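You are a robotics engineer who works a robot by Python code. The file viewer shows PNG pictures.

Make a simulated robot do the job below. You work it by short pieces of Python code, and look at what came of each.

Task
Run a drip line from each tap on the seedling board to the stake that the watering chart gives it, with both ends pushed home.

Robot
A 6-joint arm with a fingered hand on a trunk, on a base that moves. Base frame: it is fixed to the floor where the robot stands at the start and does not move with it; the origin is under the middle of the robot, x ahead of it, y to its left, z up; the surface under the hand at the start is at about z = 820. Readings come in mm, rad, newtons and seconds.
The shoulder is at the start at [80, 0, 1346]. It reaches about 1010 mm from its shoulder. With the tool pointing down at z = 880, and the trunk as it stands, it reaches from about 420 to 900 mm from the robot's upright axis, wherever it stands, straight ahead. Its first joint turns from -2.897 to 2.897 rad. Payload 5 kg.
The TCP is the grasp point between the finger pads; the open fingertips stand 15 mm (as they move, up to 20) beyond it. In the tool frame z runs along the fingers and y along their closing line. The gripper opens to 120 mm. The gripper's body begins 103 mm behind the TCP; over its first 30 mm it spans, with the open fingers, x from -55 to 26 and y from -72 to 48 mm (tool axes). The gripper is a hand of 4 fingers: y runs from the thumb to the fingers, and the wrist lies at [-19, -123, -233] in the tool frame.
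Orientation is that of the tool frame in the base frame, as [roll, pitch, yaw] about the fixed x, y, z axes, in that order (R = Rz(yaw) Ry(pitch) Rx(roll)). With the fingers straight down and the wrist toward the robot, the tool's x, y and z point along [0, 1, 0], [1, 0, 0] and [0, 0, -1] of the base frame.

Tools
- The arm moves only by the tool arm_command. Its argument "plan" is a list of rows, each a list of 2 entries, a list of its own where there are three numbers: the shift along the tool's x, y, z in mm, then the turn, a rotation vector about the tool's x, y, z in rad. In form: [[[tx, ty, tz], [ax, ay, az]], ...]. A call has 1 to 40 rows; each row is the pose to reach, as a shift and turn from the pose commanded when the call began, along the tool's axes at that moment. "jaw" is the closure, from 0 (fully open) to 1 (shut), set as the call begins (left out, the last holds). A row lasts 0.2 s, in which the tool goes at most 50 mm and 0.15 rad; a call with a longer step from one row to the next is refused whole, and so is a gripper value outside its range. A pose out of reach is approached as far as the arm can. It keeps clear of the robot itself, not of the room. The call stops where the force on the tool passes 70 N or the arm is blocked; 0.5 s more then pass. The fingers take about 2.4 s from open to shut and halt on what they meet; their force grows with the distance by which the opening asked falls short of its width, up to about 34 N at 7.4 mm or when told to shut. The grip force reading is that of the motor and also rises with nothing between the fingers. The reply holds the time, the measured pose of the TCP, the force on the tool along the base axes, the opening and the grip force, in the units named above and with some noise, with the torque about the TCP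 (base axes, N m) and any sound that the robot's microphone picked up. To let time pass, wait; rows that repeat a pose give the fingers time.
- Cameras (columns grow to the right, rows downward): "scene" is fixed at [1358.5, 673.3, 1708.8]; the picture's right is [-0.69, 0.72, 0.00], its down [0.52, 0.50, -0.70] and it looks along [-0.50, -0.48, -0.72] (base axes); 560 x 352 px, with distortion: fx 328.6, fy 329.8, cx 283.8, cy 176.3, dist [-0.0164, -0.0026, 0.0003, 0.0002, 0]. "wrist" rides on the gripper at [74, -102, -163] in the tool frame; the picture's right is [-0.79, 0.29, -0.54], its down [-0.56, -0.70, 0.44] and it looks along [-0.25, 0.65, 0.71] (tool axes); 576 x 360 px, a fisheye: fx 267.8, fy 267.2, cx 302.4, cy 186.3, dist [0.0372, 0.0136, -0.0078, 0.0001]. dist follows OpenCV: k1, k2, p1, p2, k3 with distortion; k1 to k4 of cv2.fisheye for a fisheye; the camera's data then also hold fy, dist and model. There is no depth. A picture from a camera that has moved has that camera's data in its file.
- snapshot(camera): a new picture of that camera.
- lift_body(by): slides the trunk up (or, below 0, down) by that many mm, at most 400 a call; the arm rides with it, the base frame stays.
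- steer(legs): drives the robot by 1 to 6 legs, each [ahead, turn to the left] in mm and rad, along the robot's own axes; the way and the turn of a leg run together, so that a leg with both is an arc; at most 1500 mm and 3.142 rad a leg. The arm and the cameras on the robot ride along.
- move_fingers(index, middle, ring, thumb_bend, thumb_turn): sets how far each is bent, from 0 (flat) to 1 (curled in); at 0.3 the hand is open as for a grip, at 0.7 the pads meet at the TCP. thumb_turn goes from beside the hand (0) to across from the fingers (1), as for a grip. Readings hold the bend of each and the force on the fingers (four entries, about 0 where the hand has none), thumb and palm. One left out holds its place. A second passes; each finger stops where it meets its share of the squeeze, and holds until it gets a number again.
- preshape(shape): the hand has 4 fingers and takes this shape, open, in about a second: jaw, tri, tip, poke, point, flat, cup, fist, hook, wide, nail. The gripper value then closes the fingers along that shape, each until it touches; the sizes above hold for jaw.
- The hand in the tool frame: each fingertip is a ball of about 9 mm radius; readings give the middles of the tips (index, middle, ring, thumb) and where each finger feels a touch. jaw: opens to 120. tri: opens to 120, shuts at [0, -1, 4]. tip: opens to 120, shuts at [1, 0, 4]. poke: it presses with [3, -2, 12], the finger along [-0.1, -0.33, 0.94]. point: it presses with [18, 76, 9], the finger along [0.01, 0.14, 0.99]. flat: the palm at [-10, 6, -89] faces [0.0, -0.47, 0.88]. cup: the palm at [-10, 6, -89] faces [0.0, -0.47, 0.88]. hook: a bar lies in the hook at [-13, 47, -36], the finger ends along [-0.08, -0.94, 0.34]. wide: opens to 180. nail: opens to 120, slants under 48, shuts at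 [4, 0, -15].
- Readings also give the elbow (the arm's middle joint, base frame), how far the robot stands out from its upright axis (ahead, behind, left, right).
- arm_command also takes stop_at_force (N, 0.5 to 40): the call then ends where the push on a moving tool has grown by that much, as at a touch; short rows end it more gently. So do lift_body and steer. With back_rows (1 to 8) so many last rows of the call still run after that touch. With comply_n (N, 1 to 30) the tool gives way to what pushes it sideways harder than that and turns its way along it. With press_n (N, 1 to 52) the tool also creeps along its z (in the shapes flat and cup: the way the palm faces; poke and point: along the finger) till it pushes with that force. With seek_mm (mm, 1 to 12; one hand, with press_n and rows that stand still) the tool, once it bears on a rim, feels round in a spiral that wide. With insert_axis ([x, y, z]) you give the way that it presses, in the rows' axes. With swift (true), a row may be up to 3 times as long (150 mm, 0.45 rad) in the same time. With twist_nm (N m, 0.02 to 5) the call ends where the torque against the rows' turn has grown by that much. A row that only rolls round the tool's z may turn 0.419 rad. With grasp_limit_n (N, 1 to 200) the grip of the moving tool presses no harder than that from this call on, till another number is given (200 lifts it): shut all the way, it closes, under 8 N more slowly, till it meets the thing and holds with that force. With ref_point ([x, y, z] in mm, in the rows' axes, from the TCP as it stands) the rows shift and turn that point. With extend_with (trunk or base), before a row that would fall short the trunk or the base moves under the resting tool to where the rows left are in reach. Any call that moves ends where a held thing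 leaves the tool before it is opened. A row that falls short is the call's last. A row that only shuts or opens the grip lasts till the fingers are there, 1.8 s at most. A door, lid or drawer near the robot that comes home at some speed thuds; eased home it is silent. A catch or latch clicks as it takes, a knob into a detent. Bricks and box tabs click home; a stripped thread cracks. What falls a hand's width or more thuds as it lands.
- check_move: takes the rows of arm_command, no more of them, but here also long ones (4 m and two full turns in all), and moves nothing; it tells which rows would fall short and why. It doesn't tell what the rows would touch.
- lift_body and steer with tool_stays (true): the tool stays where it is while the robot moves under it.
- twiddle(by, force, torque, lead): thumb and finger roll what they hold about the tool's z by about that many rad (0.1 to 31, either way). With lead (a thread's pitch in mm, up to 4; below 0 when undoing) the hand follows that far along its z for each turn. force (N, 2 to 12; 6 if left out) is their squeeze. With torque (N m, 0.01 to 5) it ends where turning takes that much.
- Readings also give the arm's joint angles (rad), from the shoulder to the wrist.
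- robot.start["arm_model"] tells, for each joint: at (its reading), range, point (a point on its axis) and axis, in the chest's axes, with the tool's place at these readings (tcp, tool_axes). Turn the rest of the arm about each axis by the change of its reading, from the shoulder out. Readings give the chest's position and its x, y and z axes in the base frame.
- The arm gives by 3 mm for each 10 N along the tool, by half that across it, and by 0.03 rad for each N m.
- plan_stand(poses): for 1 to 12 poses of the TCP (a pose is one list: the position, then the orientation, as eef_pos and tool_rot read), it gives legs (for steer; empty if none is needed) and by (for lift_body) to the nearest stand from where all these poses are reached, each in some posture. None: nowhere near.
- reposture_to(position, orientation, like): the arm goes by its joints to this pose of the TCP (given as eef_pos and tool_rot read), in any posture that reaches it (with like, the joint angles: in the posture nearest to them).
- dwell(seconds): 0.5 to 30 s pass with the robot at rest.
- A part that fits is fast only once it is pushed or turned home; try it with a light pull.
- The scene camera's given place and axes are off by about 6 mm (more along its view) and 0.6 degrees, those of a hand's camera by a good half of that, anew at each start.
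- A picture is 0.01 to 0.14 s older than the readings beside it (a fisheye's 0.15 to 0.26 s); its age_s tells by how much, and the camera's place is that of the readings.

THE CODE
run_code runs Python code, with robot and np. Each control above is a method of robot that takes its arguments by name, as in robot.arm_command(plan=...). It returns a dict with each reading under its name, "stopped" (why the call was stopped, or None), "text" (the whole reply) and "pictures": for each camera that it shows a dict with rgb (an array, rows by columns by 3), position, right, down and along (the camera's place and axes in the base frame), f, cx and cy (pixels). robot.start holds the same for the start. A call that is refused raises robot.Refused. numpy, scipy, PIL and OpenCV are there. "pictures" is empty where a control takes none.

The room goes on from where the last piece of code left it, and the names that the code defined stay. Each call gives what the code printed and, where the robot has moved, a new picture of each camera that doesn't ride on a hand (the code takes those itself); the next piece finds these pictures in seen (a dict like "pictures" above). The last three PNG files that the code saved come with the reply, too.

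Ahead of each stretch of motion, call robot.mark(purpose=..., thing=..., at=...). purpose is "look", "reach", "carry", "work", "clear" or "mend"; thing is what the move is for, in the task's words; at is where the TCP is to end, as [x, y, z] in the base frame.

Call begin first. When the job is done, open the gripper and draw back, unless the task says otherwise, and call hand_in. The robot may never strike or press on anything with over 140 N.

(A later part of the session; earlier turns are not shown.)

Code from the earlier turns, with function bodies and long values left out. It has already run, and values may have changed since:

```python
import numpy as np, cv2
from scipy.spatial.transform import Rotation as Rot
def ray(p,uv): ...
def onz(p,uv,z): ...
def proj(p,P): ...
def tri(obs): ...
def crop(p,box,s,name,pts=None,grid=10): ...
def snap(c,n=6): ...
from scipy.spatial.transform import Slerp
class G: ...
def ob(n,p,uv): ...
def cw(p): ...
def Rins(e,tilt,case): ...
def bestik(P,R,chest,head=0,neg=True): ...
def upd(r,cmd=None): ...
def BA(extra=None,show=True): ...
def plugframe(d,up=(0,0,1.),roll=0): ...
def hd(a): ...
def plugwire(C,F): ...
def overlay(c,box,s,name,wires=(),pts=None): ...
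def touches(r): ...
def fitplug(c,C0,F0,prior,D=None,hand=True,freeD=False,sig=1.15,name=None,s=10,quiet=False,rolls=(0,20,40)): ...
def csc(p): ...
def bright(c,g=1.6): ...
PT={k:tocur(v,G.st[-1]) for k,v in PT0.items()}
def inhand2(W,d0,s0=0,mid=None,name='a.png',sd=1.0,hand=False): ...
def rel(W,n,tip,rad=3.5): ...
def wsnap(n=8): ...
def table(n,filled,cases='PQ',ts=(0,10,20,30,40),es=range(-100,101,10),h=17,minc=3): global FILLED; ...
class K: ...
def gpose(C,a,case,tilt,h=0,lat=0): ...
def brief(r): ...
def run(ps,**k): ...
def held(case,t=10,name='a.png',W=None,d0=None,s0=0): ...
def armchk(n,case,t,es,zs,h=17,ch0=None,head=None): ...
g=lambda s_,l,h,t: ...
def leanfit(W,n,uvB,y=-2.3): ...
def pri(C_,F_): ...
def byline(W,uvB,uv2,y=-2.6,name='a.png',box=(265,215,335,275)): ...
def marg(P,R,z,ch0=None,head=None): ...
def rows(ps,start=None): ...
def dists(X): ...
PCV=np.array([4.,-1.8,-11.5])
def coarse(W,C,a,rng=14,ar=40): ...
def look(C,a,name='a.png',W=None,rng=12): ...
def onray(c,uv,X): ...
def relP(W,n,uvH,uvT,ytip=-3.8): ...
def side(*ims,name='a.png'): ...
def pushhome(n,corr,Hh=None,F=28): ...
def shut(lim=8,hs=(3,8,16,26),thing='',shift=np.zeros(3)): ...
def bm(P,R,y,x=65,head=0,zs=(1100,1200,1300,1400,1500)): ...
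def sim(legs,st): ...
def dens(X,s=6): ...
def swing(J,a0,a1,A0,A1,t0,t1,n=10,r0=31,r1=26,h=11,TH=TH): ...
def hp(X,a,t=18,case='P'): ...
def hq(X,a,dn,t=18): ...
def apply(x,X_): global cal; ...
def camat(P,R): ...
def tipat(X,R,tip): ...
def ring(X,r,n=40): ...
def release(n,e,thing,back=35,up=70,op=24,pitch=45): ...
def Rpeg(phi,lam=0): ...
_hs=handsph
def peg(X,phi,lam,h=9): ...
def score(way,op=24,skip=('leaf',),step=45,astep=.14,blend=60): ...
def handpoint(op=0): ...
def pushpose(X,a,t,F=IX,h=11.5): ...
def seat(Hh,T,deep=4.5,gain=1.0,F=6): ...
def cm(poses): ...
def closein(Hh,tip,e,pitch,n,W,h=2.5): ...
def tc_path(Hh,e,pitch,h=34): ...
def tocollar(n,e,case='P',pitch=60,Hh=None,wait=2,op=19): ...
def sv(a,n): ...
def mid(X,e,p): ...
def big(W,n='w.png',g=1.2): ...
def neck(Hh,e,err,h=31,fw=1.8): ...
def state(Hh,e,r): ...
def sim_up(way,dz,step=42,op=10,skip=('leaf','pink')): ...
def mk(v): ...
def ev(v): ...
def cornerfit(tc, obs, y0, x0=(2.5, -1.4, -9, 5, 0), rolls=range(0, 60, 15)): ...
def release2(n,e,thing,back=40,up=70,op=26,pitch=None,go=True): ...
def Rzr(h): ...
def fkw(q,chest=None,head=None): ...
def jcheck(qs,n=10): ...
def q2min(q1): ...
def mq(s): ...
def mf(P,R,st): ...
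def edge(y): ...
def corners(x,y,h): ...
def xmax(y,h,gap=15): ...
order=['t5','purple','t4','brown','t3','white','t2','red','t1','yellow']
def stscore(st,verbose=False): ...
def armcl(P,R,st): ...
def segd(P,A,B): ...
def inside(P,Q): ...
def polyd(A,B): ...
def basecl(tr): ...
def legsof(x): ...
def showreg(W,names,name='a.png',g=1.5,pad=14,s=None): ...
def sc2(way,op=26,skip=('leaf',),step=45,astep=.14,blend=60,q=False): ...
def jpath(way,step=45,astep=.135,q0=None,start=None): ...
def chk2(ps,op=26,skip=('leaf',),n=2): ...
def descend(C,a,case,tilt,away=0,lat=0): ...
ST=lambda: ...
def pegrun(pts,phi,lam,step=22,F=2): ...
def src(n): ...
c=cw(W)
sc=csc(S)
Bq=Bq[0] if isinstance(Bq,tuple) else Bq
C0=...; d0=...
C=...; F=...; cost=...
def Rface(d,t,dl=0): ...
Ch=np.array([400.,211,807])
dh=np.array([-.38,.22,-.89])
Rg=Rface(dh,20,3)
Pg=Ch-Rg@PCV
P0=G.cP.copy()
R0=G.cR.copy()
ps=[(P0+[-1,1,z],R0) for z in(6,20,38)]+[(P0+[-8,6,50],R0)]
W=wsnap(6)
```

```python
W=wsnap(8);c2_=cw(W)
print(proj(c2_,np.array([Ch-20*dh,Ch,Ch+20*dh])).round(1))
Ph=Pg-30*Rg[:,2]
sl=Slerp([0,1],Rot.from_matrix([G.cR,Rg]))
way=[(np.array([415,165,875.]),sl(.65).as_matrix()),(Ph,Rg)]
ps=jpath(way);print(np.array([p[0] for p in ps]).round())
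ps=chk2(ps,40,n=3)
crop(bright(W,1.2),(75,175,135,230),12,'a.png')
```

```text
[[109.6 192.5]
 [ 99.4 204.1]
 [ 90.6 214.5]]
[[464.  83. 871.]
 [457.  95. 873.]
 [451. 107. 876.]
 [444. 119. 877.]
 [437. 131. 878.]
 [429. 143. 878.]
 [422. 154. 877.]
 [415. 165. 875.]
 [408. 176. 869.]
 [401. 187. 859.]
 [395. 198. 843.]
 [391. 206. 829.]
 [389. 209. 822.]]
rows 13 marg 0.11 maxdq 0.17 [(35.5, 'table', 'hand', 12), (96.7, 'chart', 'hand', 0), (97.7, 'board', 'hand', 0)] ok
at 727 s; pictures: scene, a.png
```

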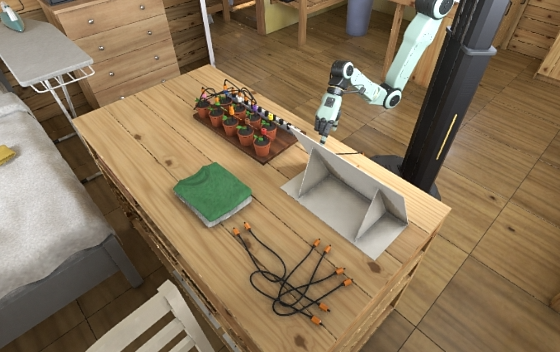

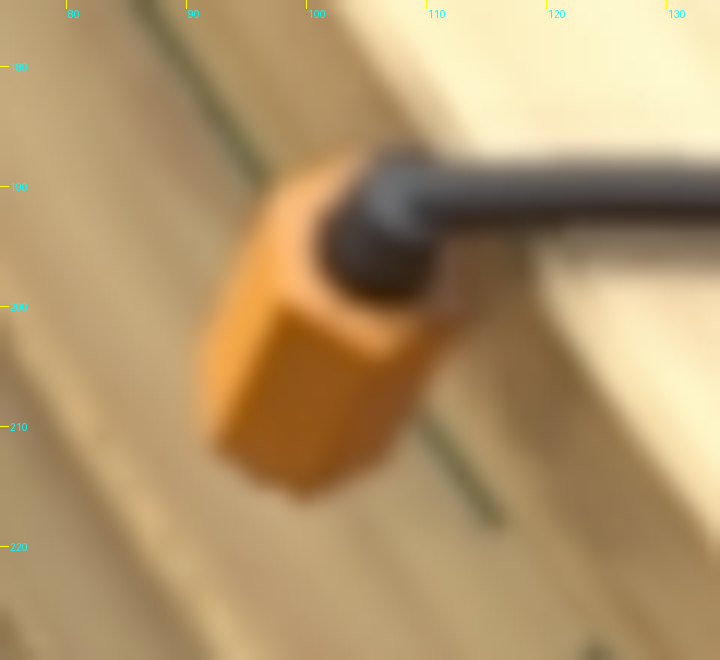

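```python
Wa=W
r=run(ps,jaw=1-26/120)
W=wsnap(10);K.W=W;big(W,'w.png',1.2);c=cw(W)
print(proj(c,np.array([Ch-20*dh,Ch,Ch+20*dh])).round(1))
crop(bright(W,1.3),(250,170,350,270),9,'a.png')
```

```text
t 732.0 P [389.5, 209.3, 823.6] F [-0.2, -0.2, 0.2] w 26.3 ff 0.0 0.1 [] 
[[301.2 257.8]
 [277.7 248.8]
 [254.4 239.5]]
at 732 s; pictures: scene, w.png, a.png
```

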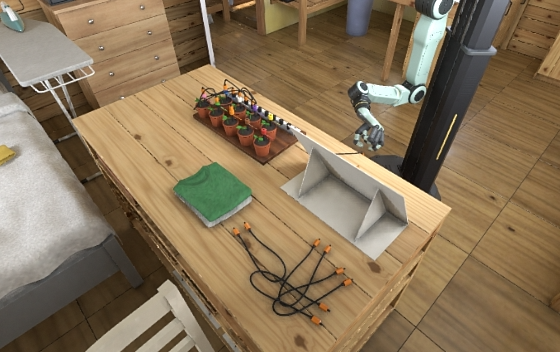

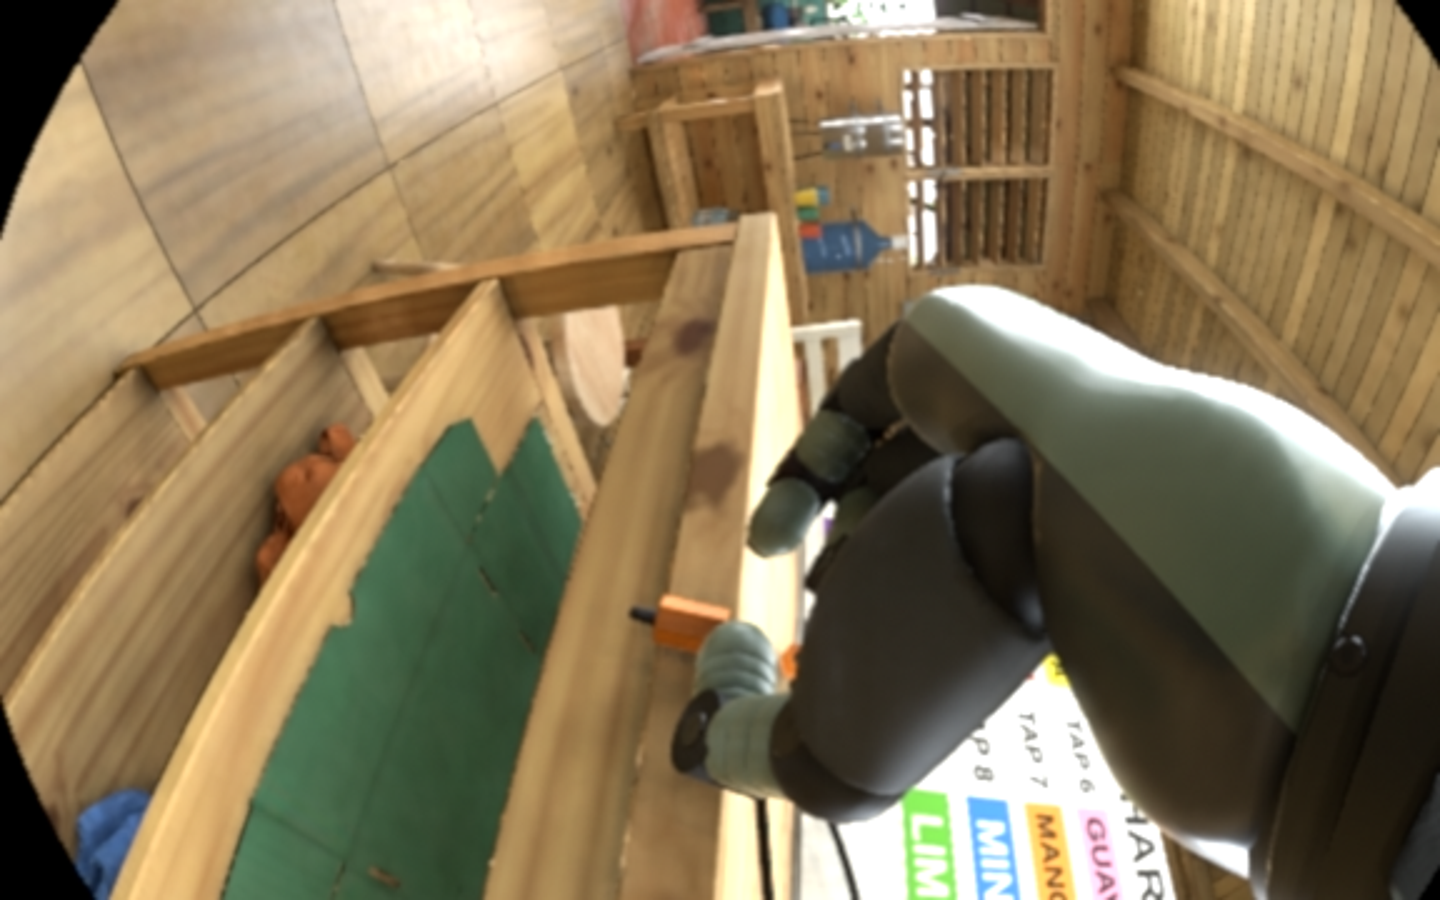

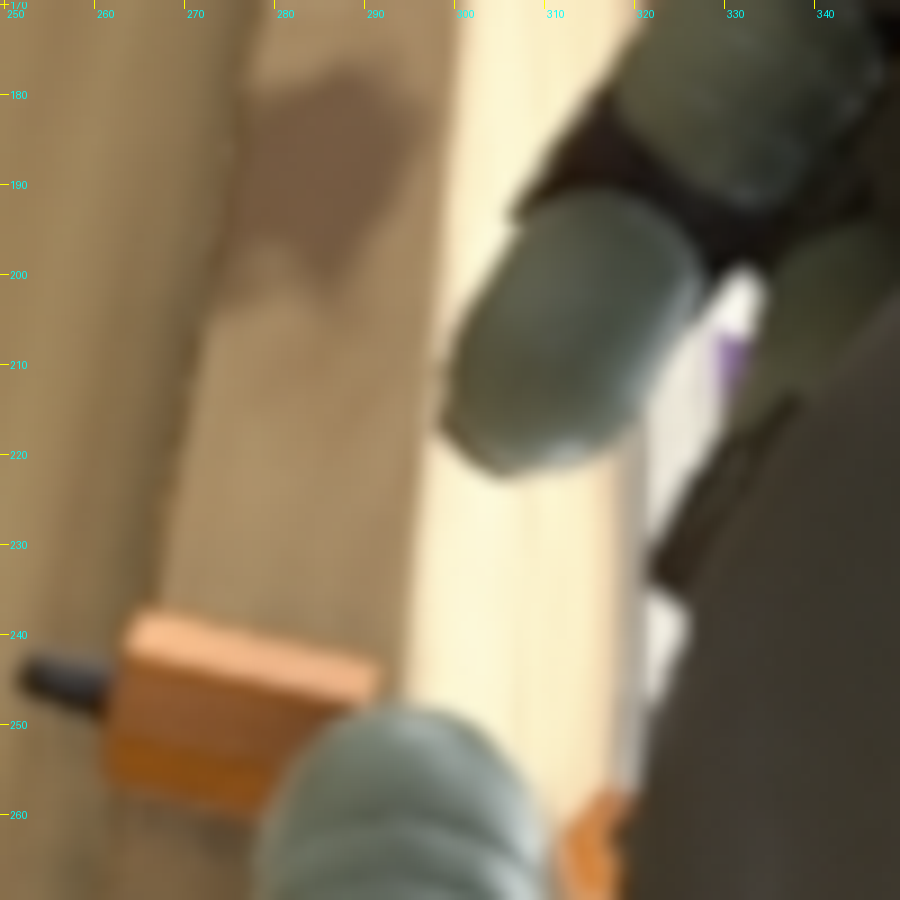

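```python
ca=cw(Wa)
C1,F1,k1=fitplug(ca,onray(ca,(101.5,202.5),Ch),plugframe(np.array([-.25,.1,-.95]),up=(1.,0,0)),lambda C,F:np.array([(C[2]-806)/4]),name='s.png',quiet=True,sig=1.25,rolls=(0,20,40),s=9,hand=False)
print(C1,F1[:,0],k1)
uv1=proj(ca,C1)
C2,F2,k2=fitplug(c,onray(c,(276,250.5),Ch),plugframe(F1[:,0],up=(1.,0,0)),lambda C,F:np.r_[(proj(ca,C)-uv1)/.7,(F[:,0]-F1[:,0])/.08],name='a.png',quiet=True,sig=1.25,rolls=(0,20,40),s=9,hand=True)
print(C2,F2[:,0],k2, proj(ca,C2)-uv1)
print(tri([(ca,uv1),(c,proj(c,C2))]))
overlay(cw(bright(W,1.3)),(240,220,310,275),12,'w.png',[plugwire(C2,F2)])
```

```text
[404.27 213.04 802.81] [-0.31  0.15 -0.94] 0.18268081989611337
[404.43 212.83 804.52] [-0.24  0.13 -0.96] 0.05860983334004503 [ 0.22 -0.87]
(array([403.71, 212.28, 804.72]), [array([-0.09, -0.05]), array([-0.03,  0.11])])
at 732 s; pictures: s.png, a.png, w.png
```

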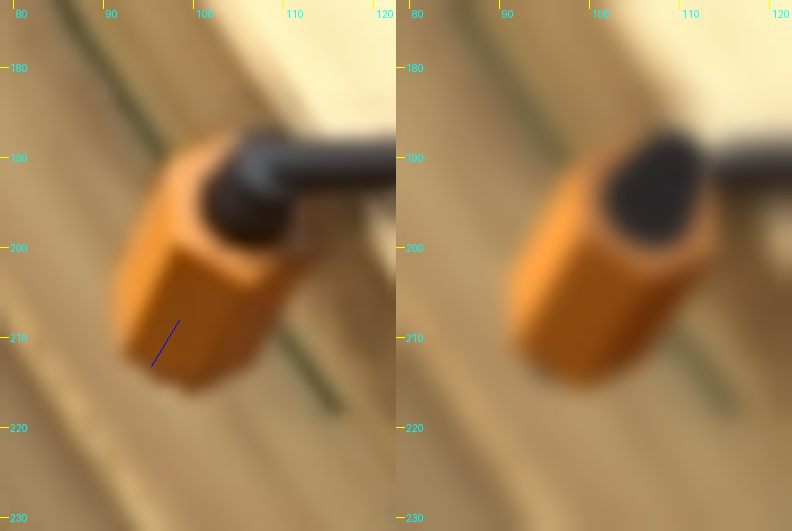

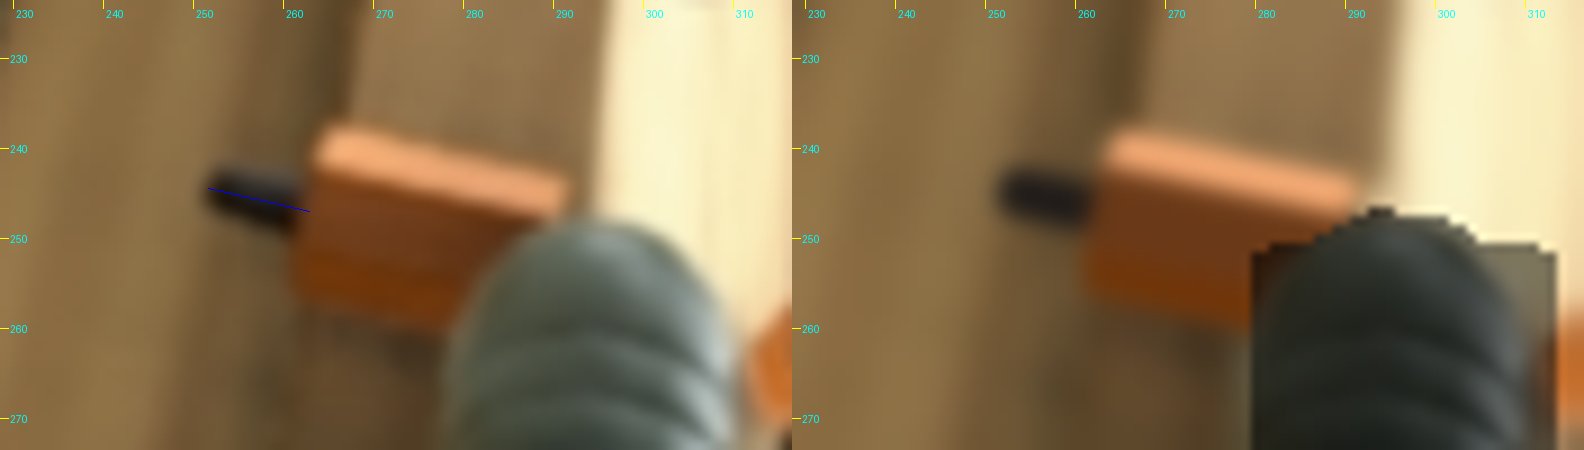

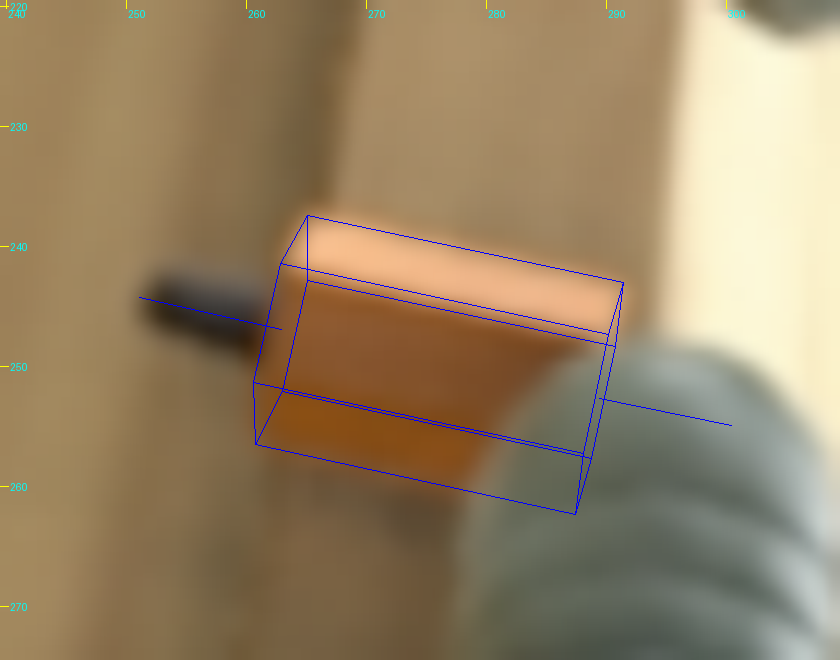

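```python
Ch=np.array([404.2,212.6,804.8]);dh=np.array([-.25,.135,-.96]);dh/=np.linalg.norm(dh)
Rg=Rface(dh,22,2);off=(G.cP-W['P']);print(off)
Pg=Ch-Rg@PCV+off*.7
sl=Slerp([0,1],Rot.from_matrix([G.cR,Rg]));print(Rot.from_matrix(G.cR.T@Rg).magnitude())
ps=[(Ch+off*.7-sl(u).as_matrix()@PCV-h*Rg[:,2],sl(u).as_matrix()) for u,h in((.5,23),(1,16),(1,10),(1,6),(1,3),(1,1),(1,0))]
assert chk2(ps,26)
r=run(ps,stop_at_force=3.5)
W=wsnap(8);K.W=W;c=cw(W);print(touches(r),'plug in tool',W['R'].T@(Ch-W['P']),proj(c,Ch))
overlay(cw(bright(W,1.3)),(250,190,350,280),9,'w.png',[plugwire(Ch,F2)])
```

```text
[-1.52 -1.25 -0.92]
0.1520553632757892
rows 7 marg 0.07 maxdq 0.08 [(12.0, 'table', 'hand', 6), (173.3, 'chart', 'hand', 6)] ok
t 734.2 P [415.1, 216.4, 800.7] F [-1.7, 0.3, -0.4] w 26.3 ff 0.0 1.3 ['touch: [-, -, -, [-3.0, -25.7, -7.2]]'] 
[None, None, None, array([410.69, 190.1 , 803.9 ])] plug in tool [  4.69  -2.52 -12.12] [298.73 237.06]
at 734 s; pictures: scene, w.png
```

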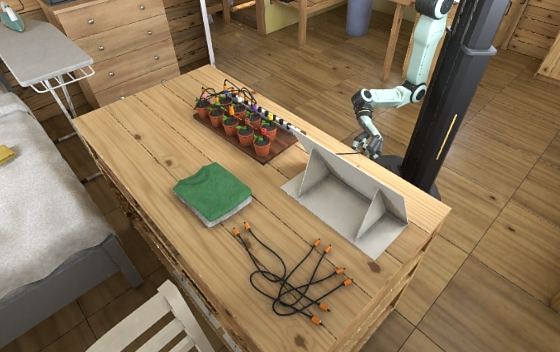

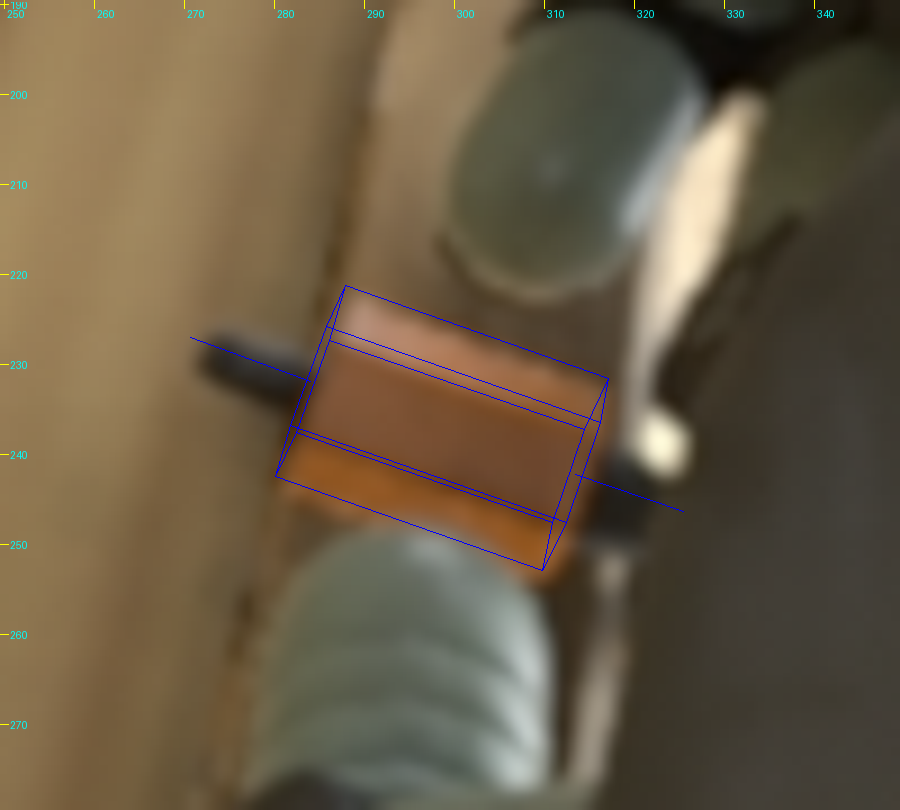

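```python
r=run([(G.cP,G.cR)]*4,jaw=1.0,grasp_limit_n=9)
print(r['touch'],r['fingertips'])
P=G.cP.copy();R=G.cR.copy()
robot.mark(purpose='carry',thing="plug of the drip line for tap 5",at=(P+[-6,-4,45]).round().tolist())
r=run([(P+d_,R) for d_ in([-3,0,1.5],[-6,0,8],[-8,-1,20],[-7,-3,35],[-6,-4,45])])
W=wsnap(8);held('P',22,W=W);big(W,'w.png',1.2)
```

```text
t 735.9 P [415.5, 216.4, 800.9] F [0.1, 0.3, -0.1] w 10.6 ff 2.6 2.5 ['mean force: [-0.72, -0.17, 0.14]', 'touch: [[4.0, 5.6, -13.8], -, -, [0.9, -10.0, -13.9]]'] 
[[4.0, 5.6, -13.8], None, None, [0.9, -10.0, -13.9]] [[4.8, 12.0, -15.2], [-11.4, -3.7, -64.9], [-33.3, -7.0, -73.3], [2.4, -17.3, -16.8]]
t 737.3 P [410.4, 211.6, 847.0] F [0.0, -0.1, 0.5] w 9.0 ff 3.0 3.1 ['touch: [[3.8, 5.6, -12.6], -, -, [3.4, -10.3, -12.9]]'] 
cost 0.117 C [ 2.11 -1.75 -7.71] d [ 0.91 -0.03  0.42] tilt 25.1 yaw -1.7 tip [20.67 -2.35  0.99] pinch along 1.1 off [ 1.25 -1.12 -2.75]
at 737 s; pictures: scene, a.png, w.png
```

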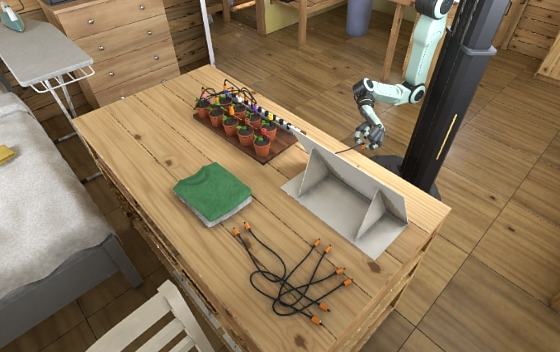

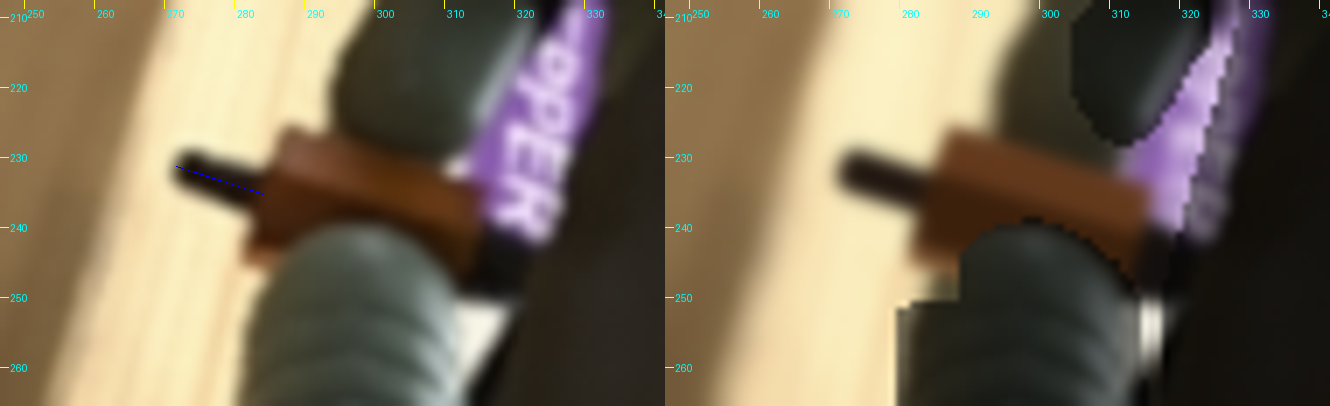

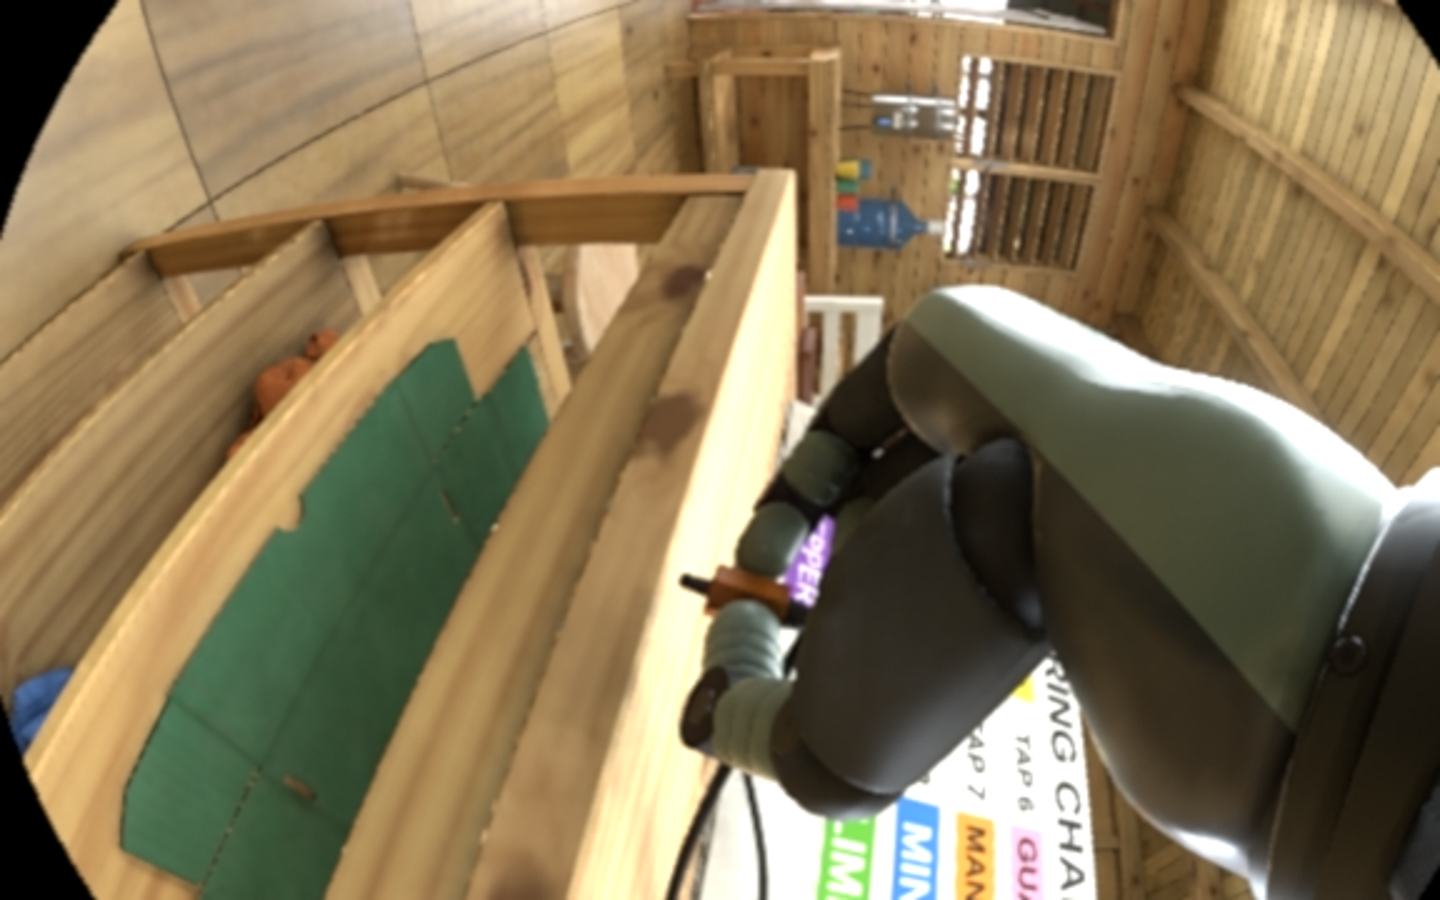

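```python
for n,uv in dict(t1=(229,149.4),t2=(228.2,194.1),t3=(227.9,237.3),t4=(229.1,276.7),t5=(230.9,311.9),yellow=(308.8,185.5)).items(): ob(n,'m3c',uv)
x,X_=BA(show=False);apply(x,X_);print({n:PT[n].round(1).tolist() for n in order})
tip=K.tip.copy();print(tip)
for e in(-40,-45,-50):
  way=[tipat((415,120,905),Rins(-5,32,'P'),tip),tipat((440,-60,950),Rins(-28,28,'P'),tip),tipat((470,-215,940),Rins(e,25,'P'),tip),tipat(PT['t5']+[-8,0,32],Rins(e,25,'P'),tip),tipat(PT['t5']+[0,0,17],Rins(e,25,'P'),tip)]
  ps=jpath(way,step=38);chk2(ps,10,n=4)
```

```text
scene [-4.32 -2.43 -7.25  7.06  9.33 13.75] wrist [3.91 0.72 4.16 5.   0.05 8.45] [0.39 0.36 0.51 1.29 1.02 0.83] z [880.98 943.68 828.37] [0.4  0.4  0.73] stands [-0.61 -1.46 -1.57  0.1  -0.31 -8.87 -0.59  0.92  4.2 ] [0.45 0.47 1.3  0.63 0.66 1.92 0.81 0.77 3.93]
moved [ 0.7 -1.1] rot -0.013
{'t5': [525.5, -267.9, 881.0], 'purple': [595.1, -221.1, 943.7], 't4': [526.0, -223.0, 881.0], 'brown': [681.0, -174.3, 943.7], 't3': [526.4, -178.0, 881.0], 'white': [594.0, -316.1, 943.7], 't2': [526.9, -133.1, 881.0], 'red': [682.1, -79.1, 943.7], 't1': [527.4, -88.2, 881.0], 'yellow': [596.1, -126.2, 943.7]}
[20.67 -2.35  0.99]
rows 18 marg 0.13 maxdq 0.13 [(27.6, 't6', 'hand', 17), (30.5, 't5', 'hand', 17), (30.9, 'labels', 'hand', 17), (32.2, 't4', 'hand', 17)] ok
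rows 17 marg 0.13 maxdq 0.14 [(28.9, 'labels', 'hand', 16), (29.5, 't6', 'hand', 16), (30.5, 't5', 'hand', 16), (32.8, 't4', 'hand', 16)] ok
rows 17 marg 0.13 maxdq 0.14 [(27.1, 'labels', 'hand', 16), (30.5, 't5', 'hand', 16), (31.2, 't6', 'hand', 16), (32.9, 'purple', 'hand', 16)] ok
at 737 s; pictures: scene
```

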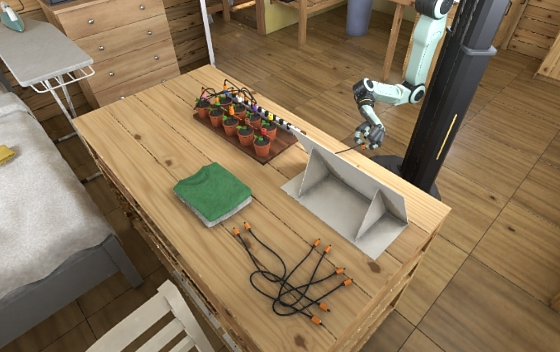

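```python
e=-45
way=[tipat((415,120,905),Rins(-5,32,'P'),tip),tipat((440,-60,950),Rins(-28,28,'P'),tip),tipat((470,-215,940),Rins(e,25,'P'),tip),tipat(PT['t5']+[-8,0,32],Rins(e,25,'P'),tip),tipat(PT['t5']+[0,0,17],Rins(e,25,'P'),tip)]
robot.mark(purpose='carry',thing="plug of the drip line to tap 5",at=way[-1][0].round().tolist())
ps=jpath(way,step=34);print(len(ps),np.array([p[0]+p[1]@tip for p in ps]).round())
k=next(i for i,p in enumerate(ps) if p[0][1]<-130)
r=run(ps[:k],jaw=1.0,grasp_limit_n=12)
W=wsnap(6);big(W,'w.png',1.2);S=snap('scene');crop(S,(215,70,385,185),8,'s.png');print(r['touch'])
```

```text
19 [[ 399.  201.  842.]
 [ 403.  179.  867.]
 [ 407.  154.  887.]
 [ 413.  126.  903.]
 [ 421.   97.  913.]
 [ 427.   67.  921.]
 [ 431.   36.  928.]
 [ 434.    5.  935.]
 [ 437.  -26.  942.]
 [ 440.  -57.  949.]
 [ 444.  -89.  955.]
 [ 448. -121.  955.]
 [ 453. -153.  952.]
 [ 459. -184.  947.]
 [ 469. -214.  940.]
 [ 489. -238.  934.]
 [ 511. -260.  923.]
 [ 520. -269.  906.]
 [ 526. -268.  898.]]
t 740.4 P [458.2, -121.9, 977.2] F [-0.2, 0.9, -0.8] w 4.5 ff 6.4 6.0 ['touch: [[2.9, 3.8, -9.6], -, -, [3.6, -10.2, -7.0]]'] 
[[2.9, 3.8, -9.6], None, None, [3.6, -10.2, -7.0]]
at 741 s; pictures: scene, w.png, s.png
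```

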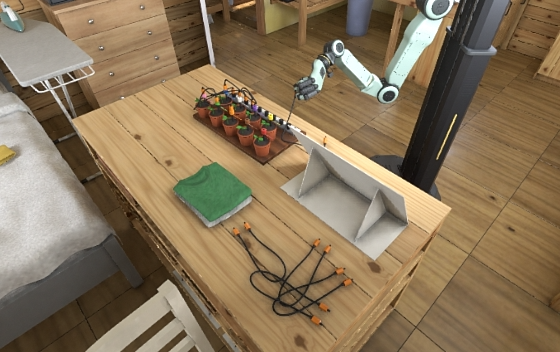

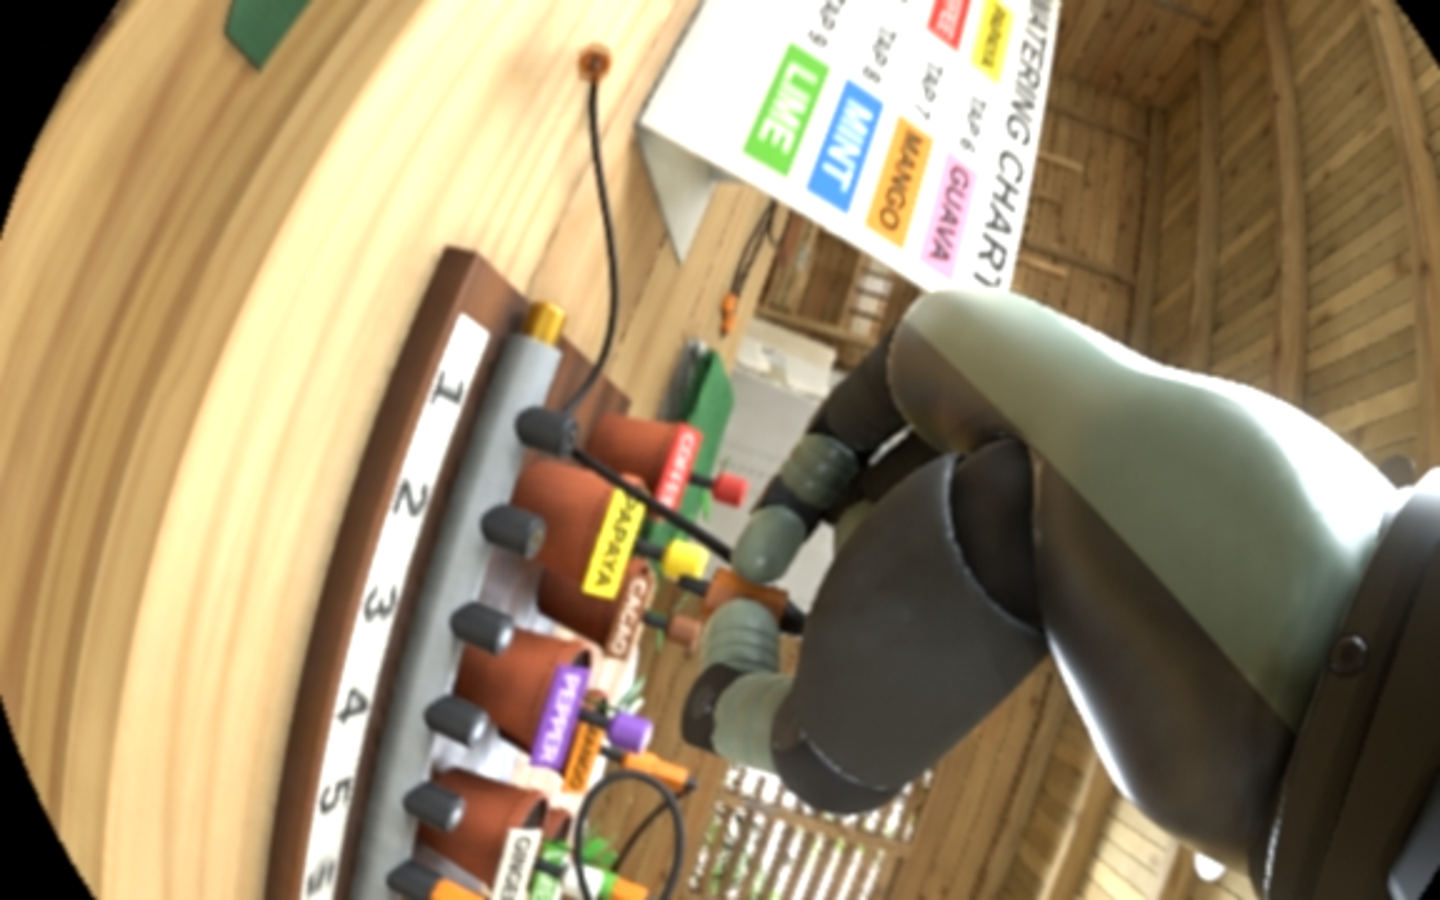

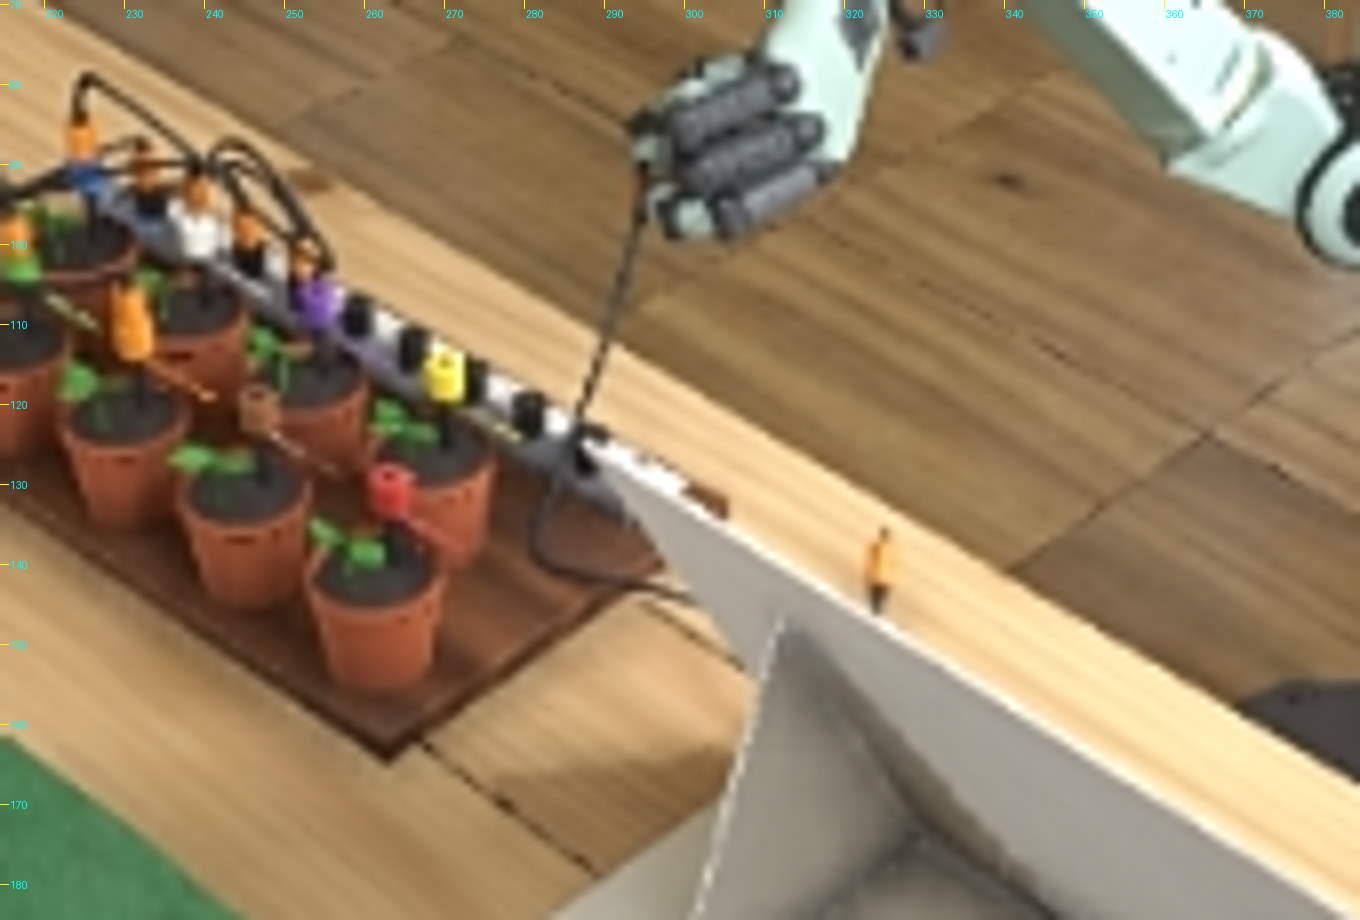

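```python
W=wsnap(10);held('P',25,W=W);print(G.r['grip_width'],G.r['touch'],G.r['fingertips'])
crop(bright(W,1.1),(215,8,275,68),14,'w.png')
c=cw(W);sc=csc(S)
print(tri([(c,(237.5,24.5)),(sc,(324.5,139.7))]))
crop(S,(310,128,340,158),28,'s.png')
```

```text
cost 0.224 C [ 2.86 -1.85 -5.21] d [ 0.98 -0.2   0.05] tilt 2.9 yaw -11.8 tip [22.9  -6.03 -4.17] pinch along 1.6 off [ 0.23 -0.12 -4.87]
4.5 [[2.9, 3.8, -9.6], None, None, [3.6, -10.2, -7.0]] [[4.9, 10.7, -13.6], [-11.0, -3.0, -69.5], [-33.2, -6.5, -77.9], [3.4, -15.3, -15.9]]
(array([474.2 ,  64.76, 846.51]), [array([ 0.24, -1.09]), array([-0.29, -0.01])])
at 741 s; pictures: a.png, w.png, s.png
```

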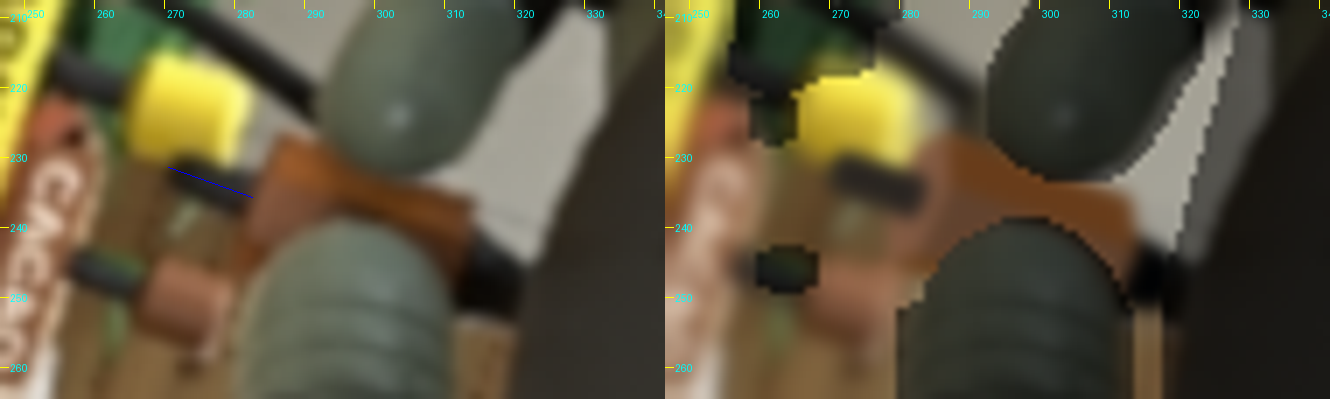

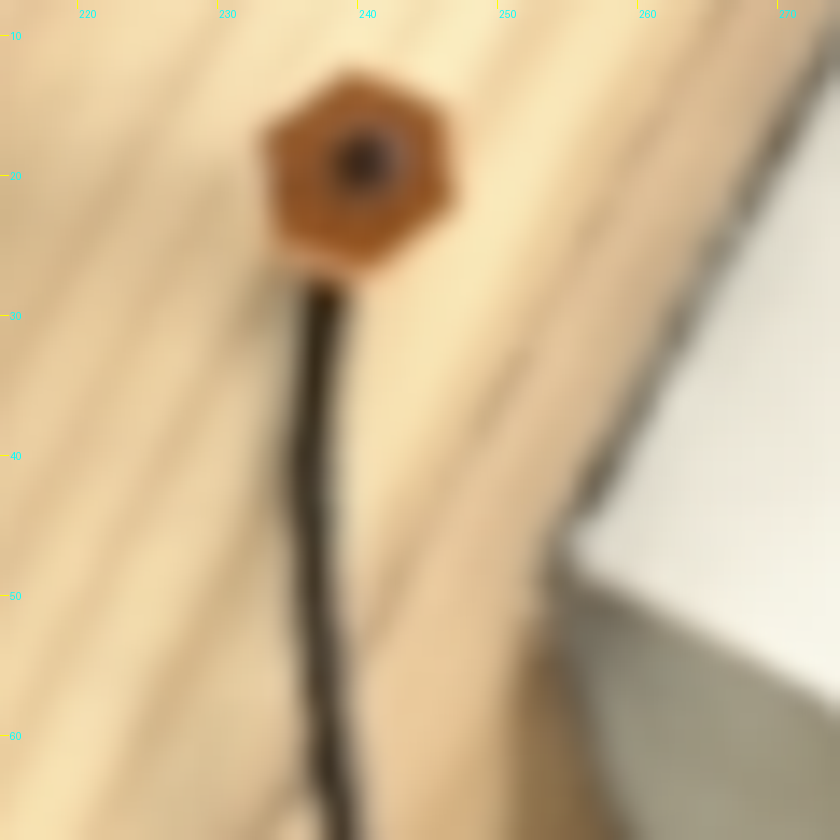

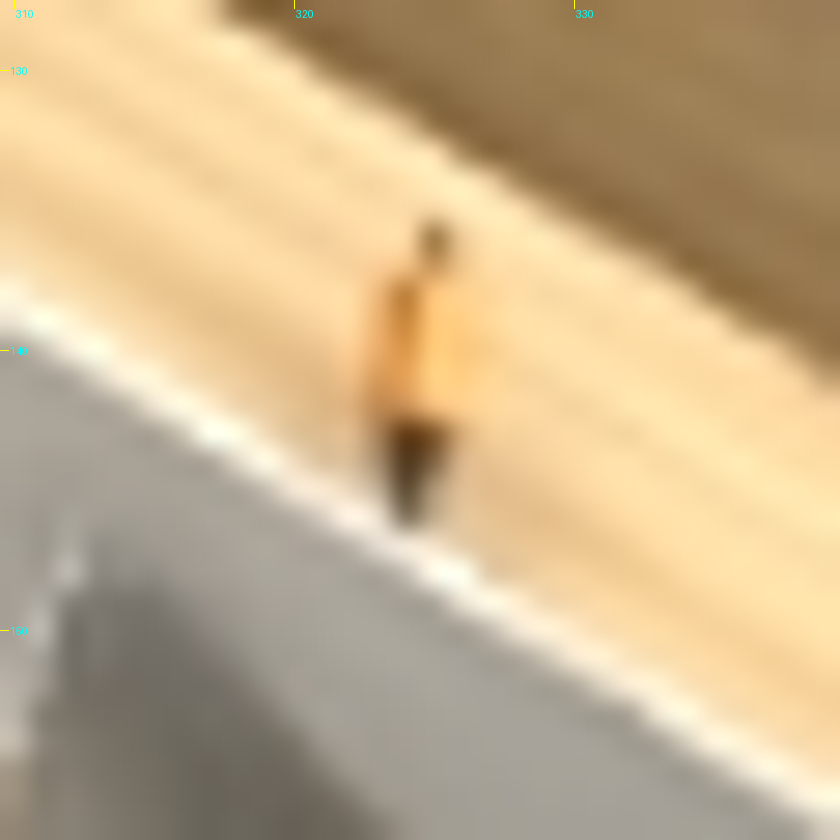

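```python
byline(W,(311,245),(270,231.5),y=-3,name=None);tip=K.tip.copy()
way=[tipat((478,-200,948),Rins(-42,22,'P'),tip),tipat(PT['t5']+[-8,6,34],Rins(e,20,'P'),tip),tipat(PT['t5']+[0,0,17],Rins(e,20,'P'),tip)]
ps=jpath(way,step=30);assert chk2(ps,10,n=4)
r=run(ps)
W=wsnap(10);K.W=W;big(W,'a.png',1.2);crop(bright(W,1.6),(235,195,335,275),10,'w.png');print(r['touch'],proj(cw(W),PT['t5']))
S=snap('scene');crop(S,(215,70,385,185),8,'s.png')
```

```text
C [ 3.6 -3.  -7.5] tilt 26.4 tip [22.  -3.   1.6] len 31.1
rows 9 marg 0.43 maxdq 0.09 [(29.9, 'labels', 'hand', 8), (31.4, 't5', 'hand', 8), (31.8, 't6', 'hand', 8), (32.6, 't4', 'hand', 8)] ok
t 743.2 P [533.3, -268.7, 922.2] F [-0.8, 0.4, 0.1] w 3.7 ff 7.8 6.9 ['touch: [[2.4, 4.2, -8.4], -, -, [4.7, -9.5, -6.6]]'] 
[[2.4, 4.2, -8.4], None, None, [4.7, -9.5, -6.6]] [244.33 219.48]
at 743 s; pictures: scene, a.png, w.png, s.png
```

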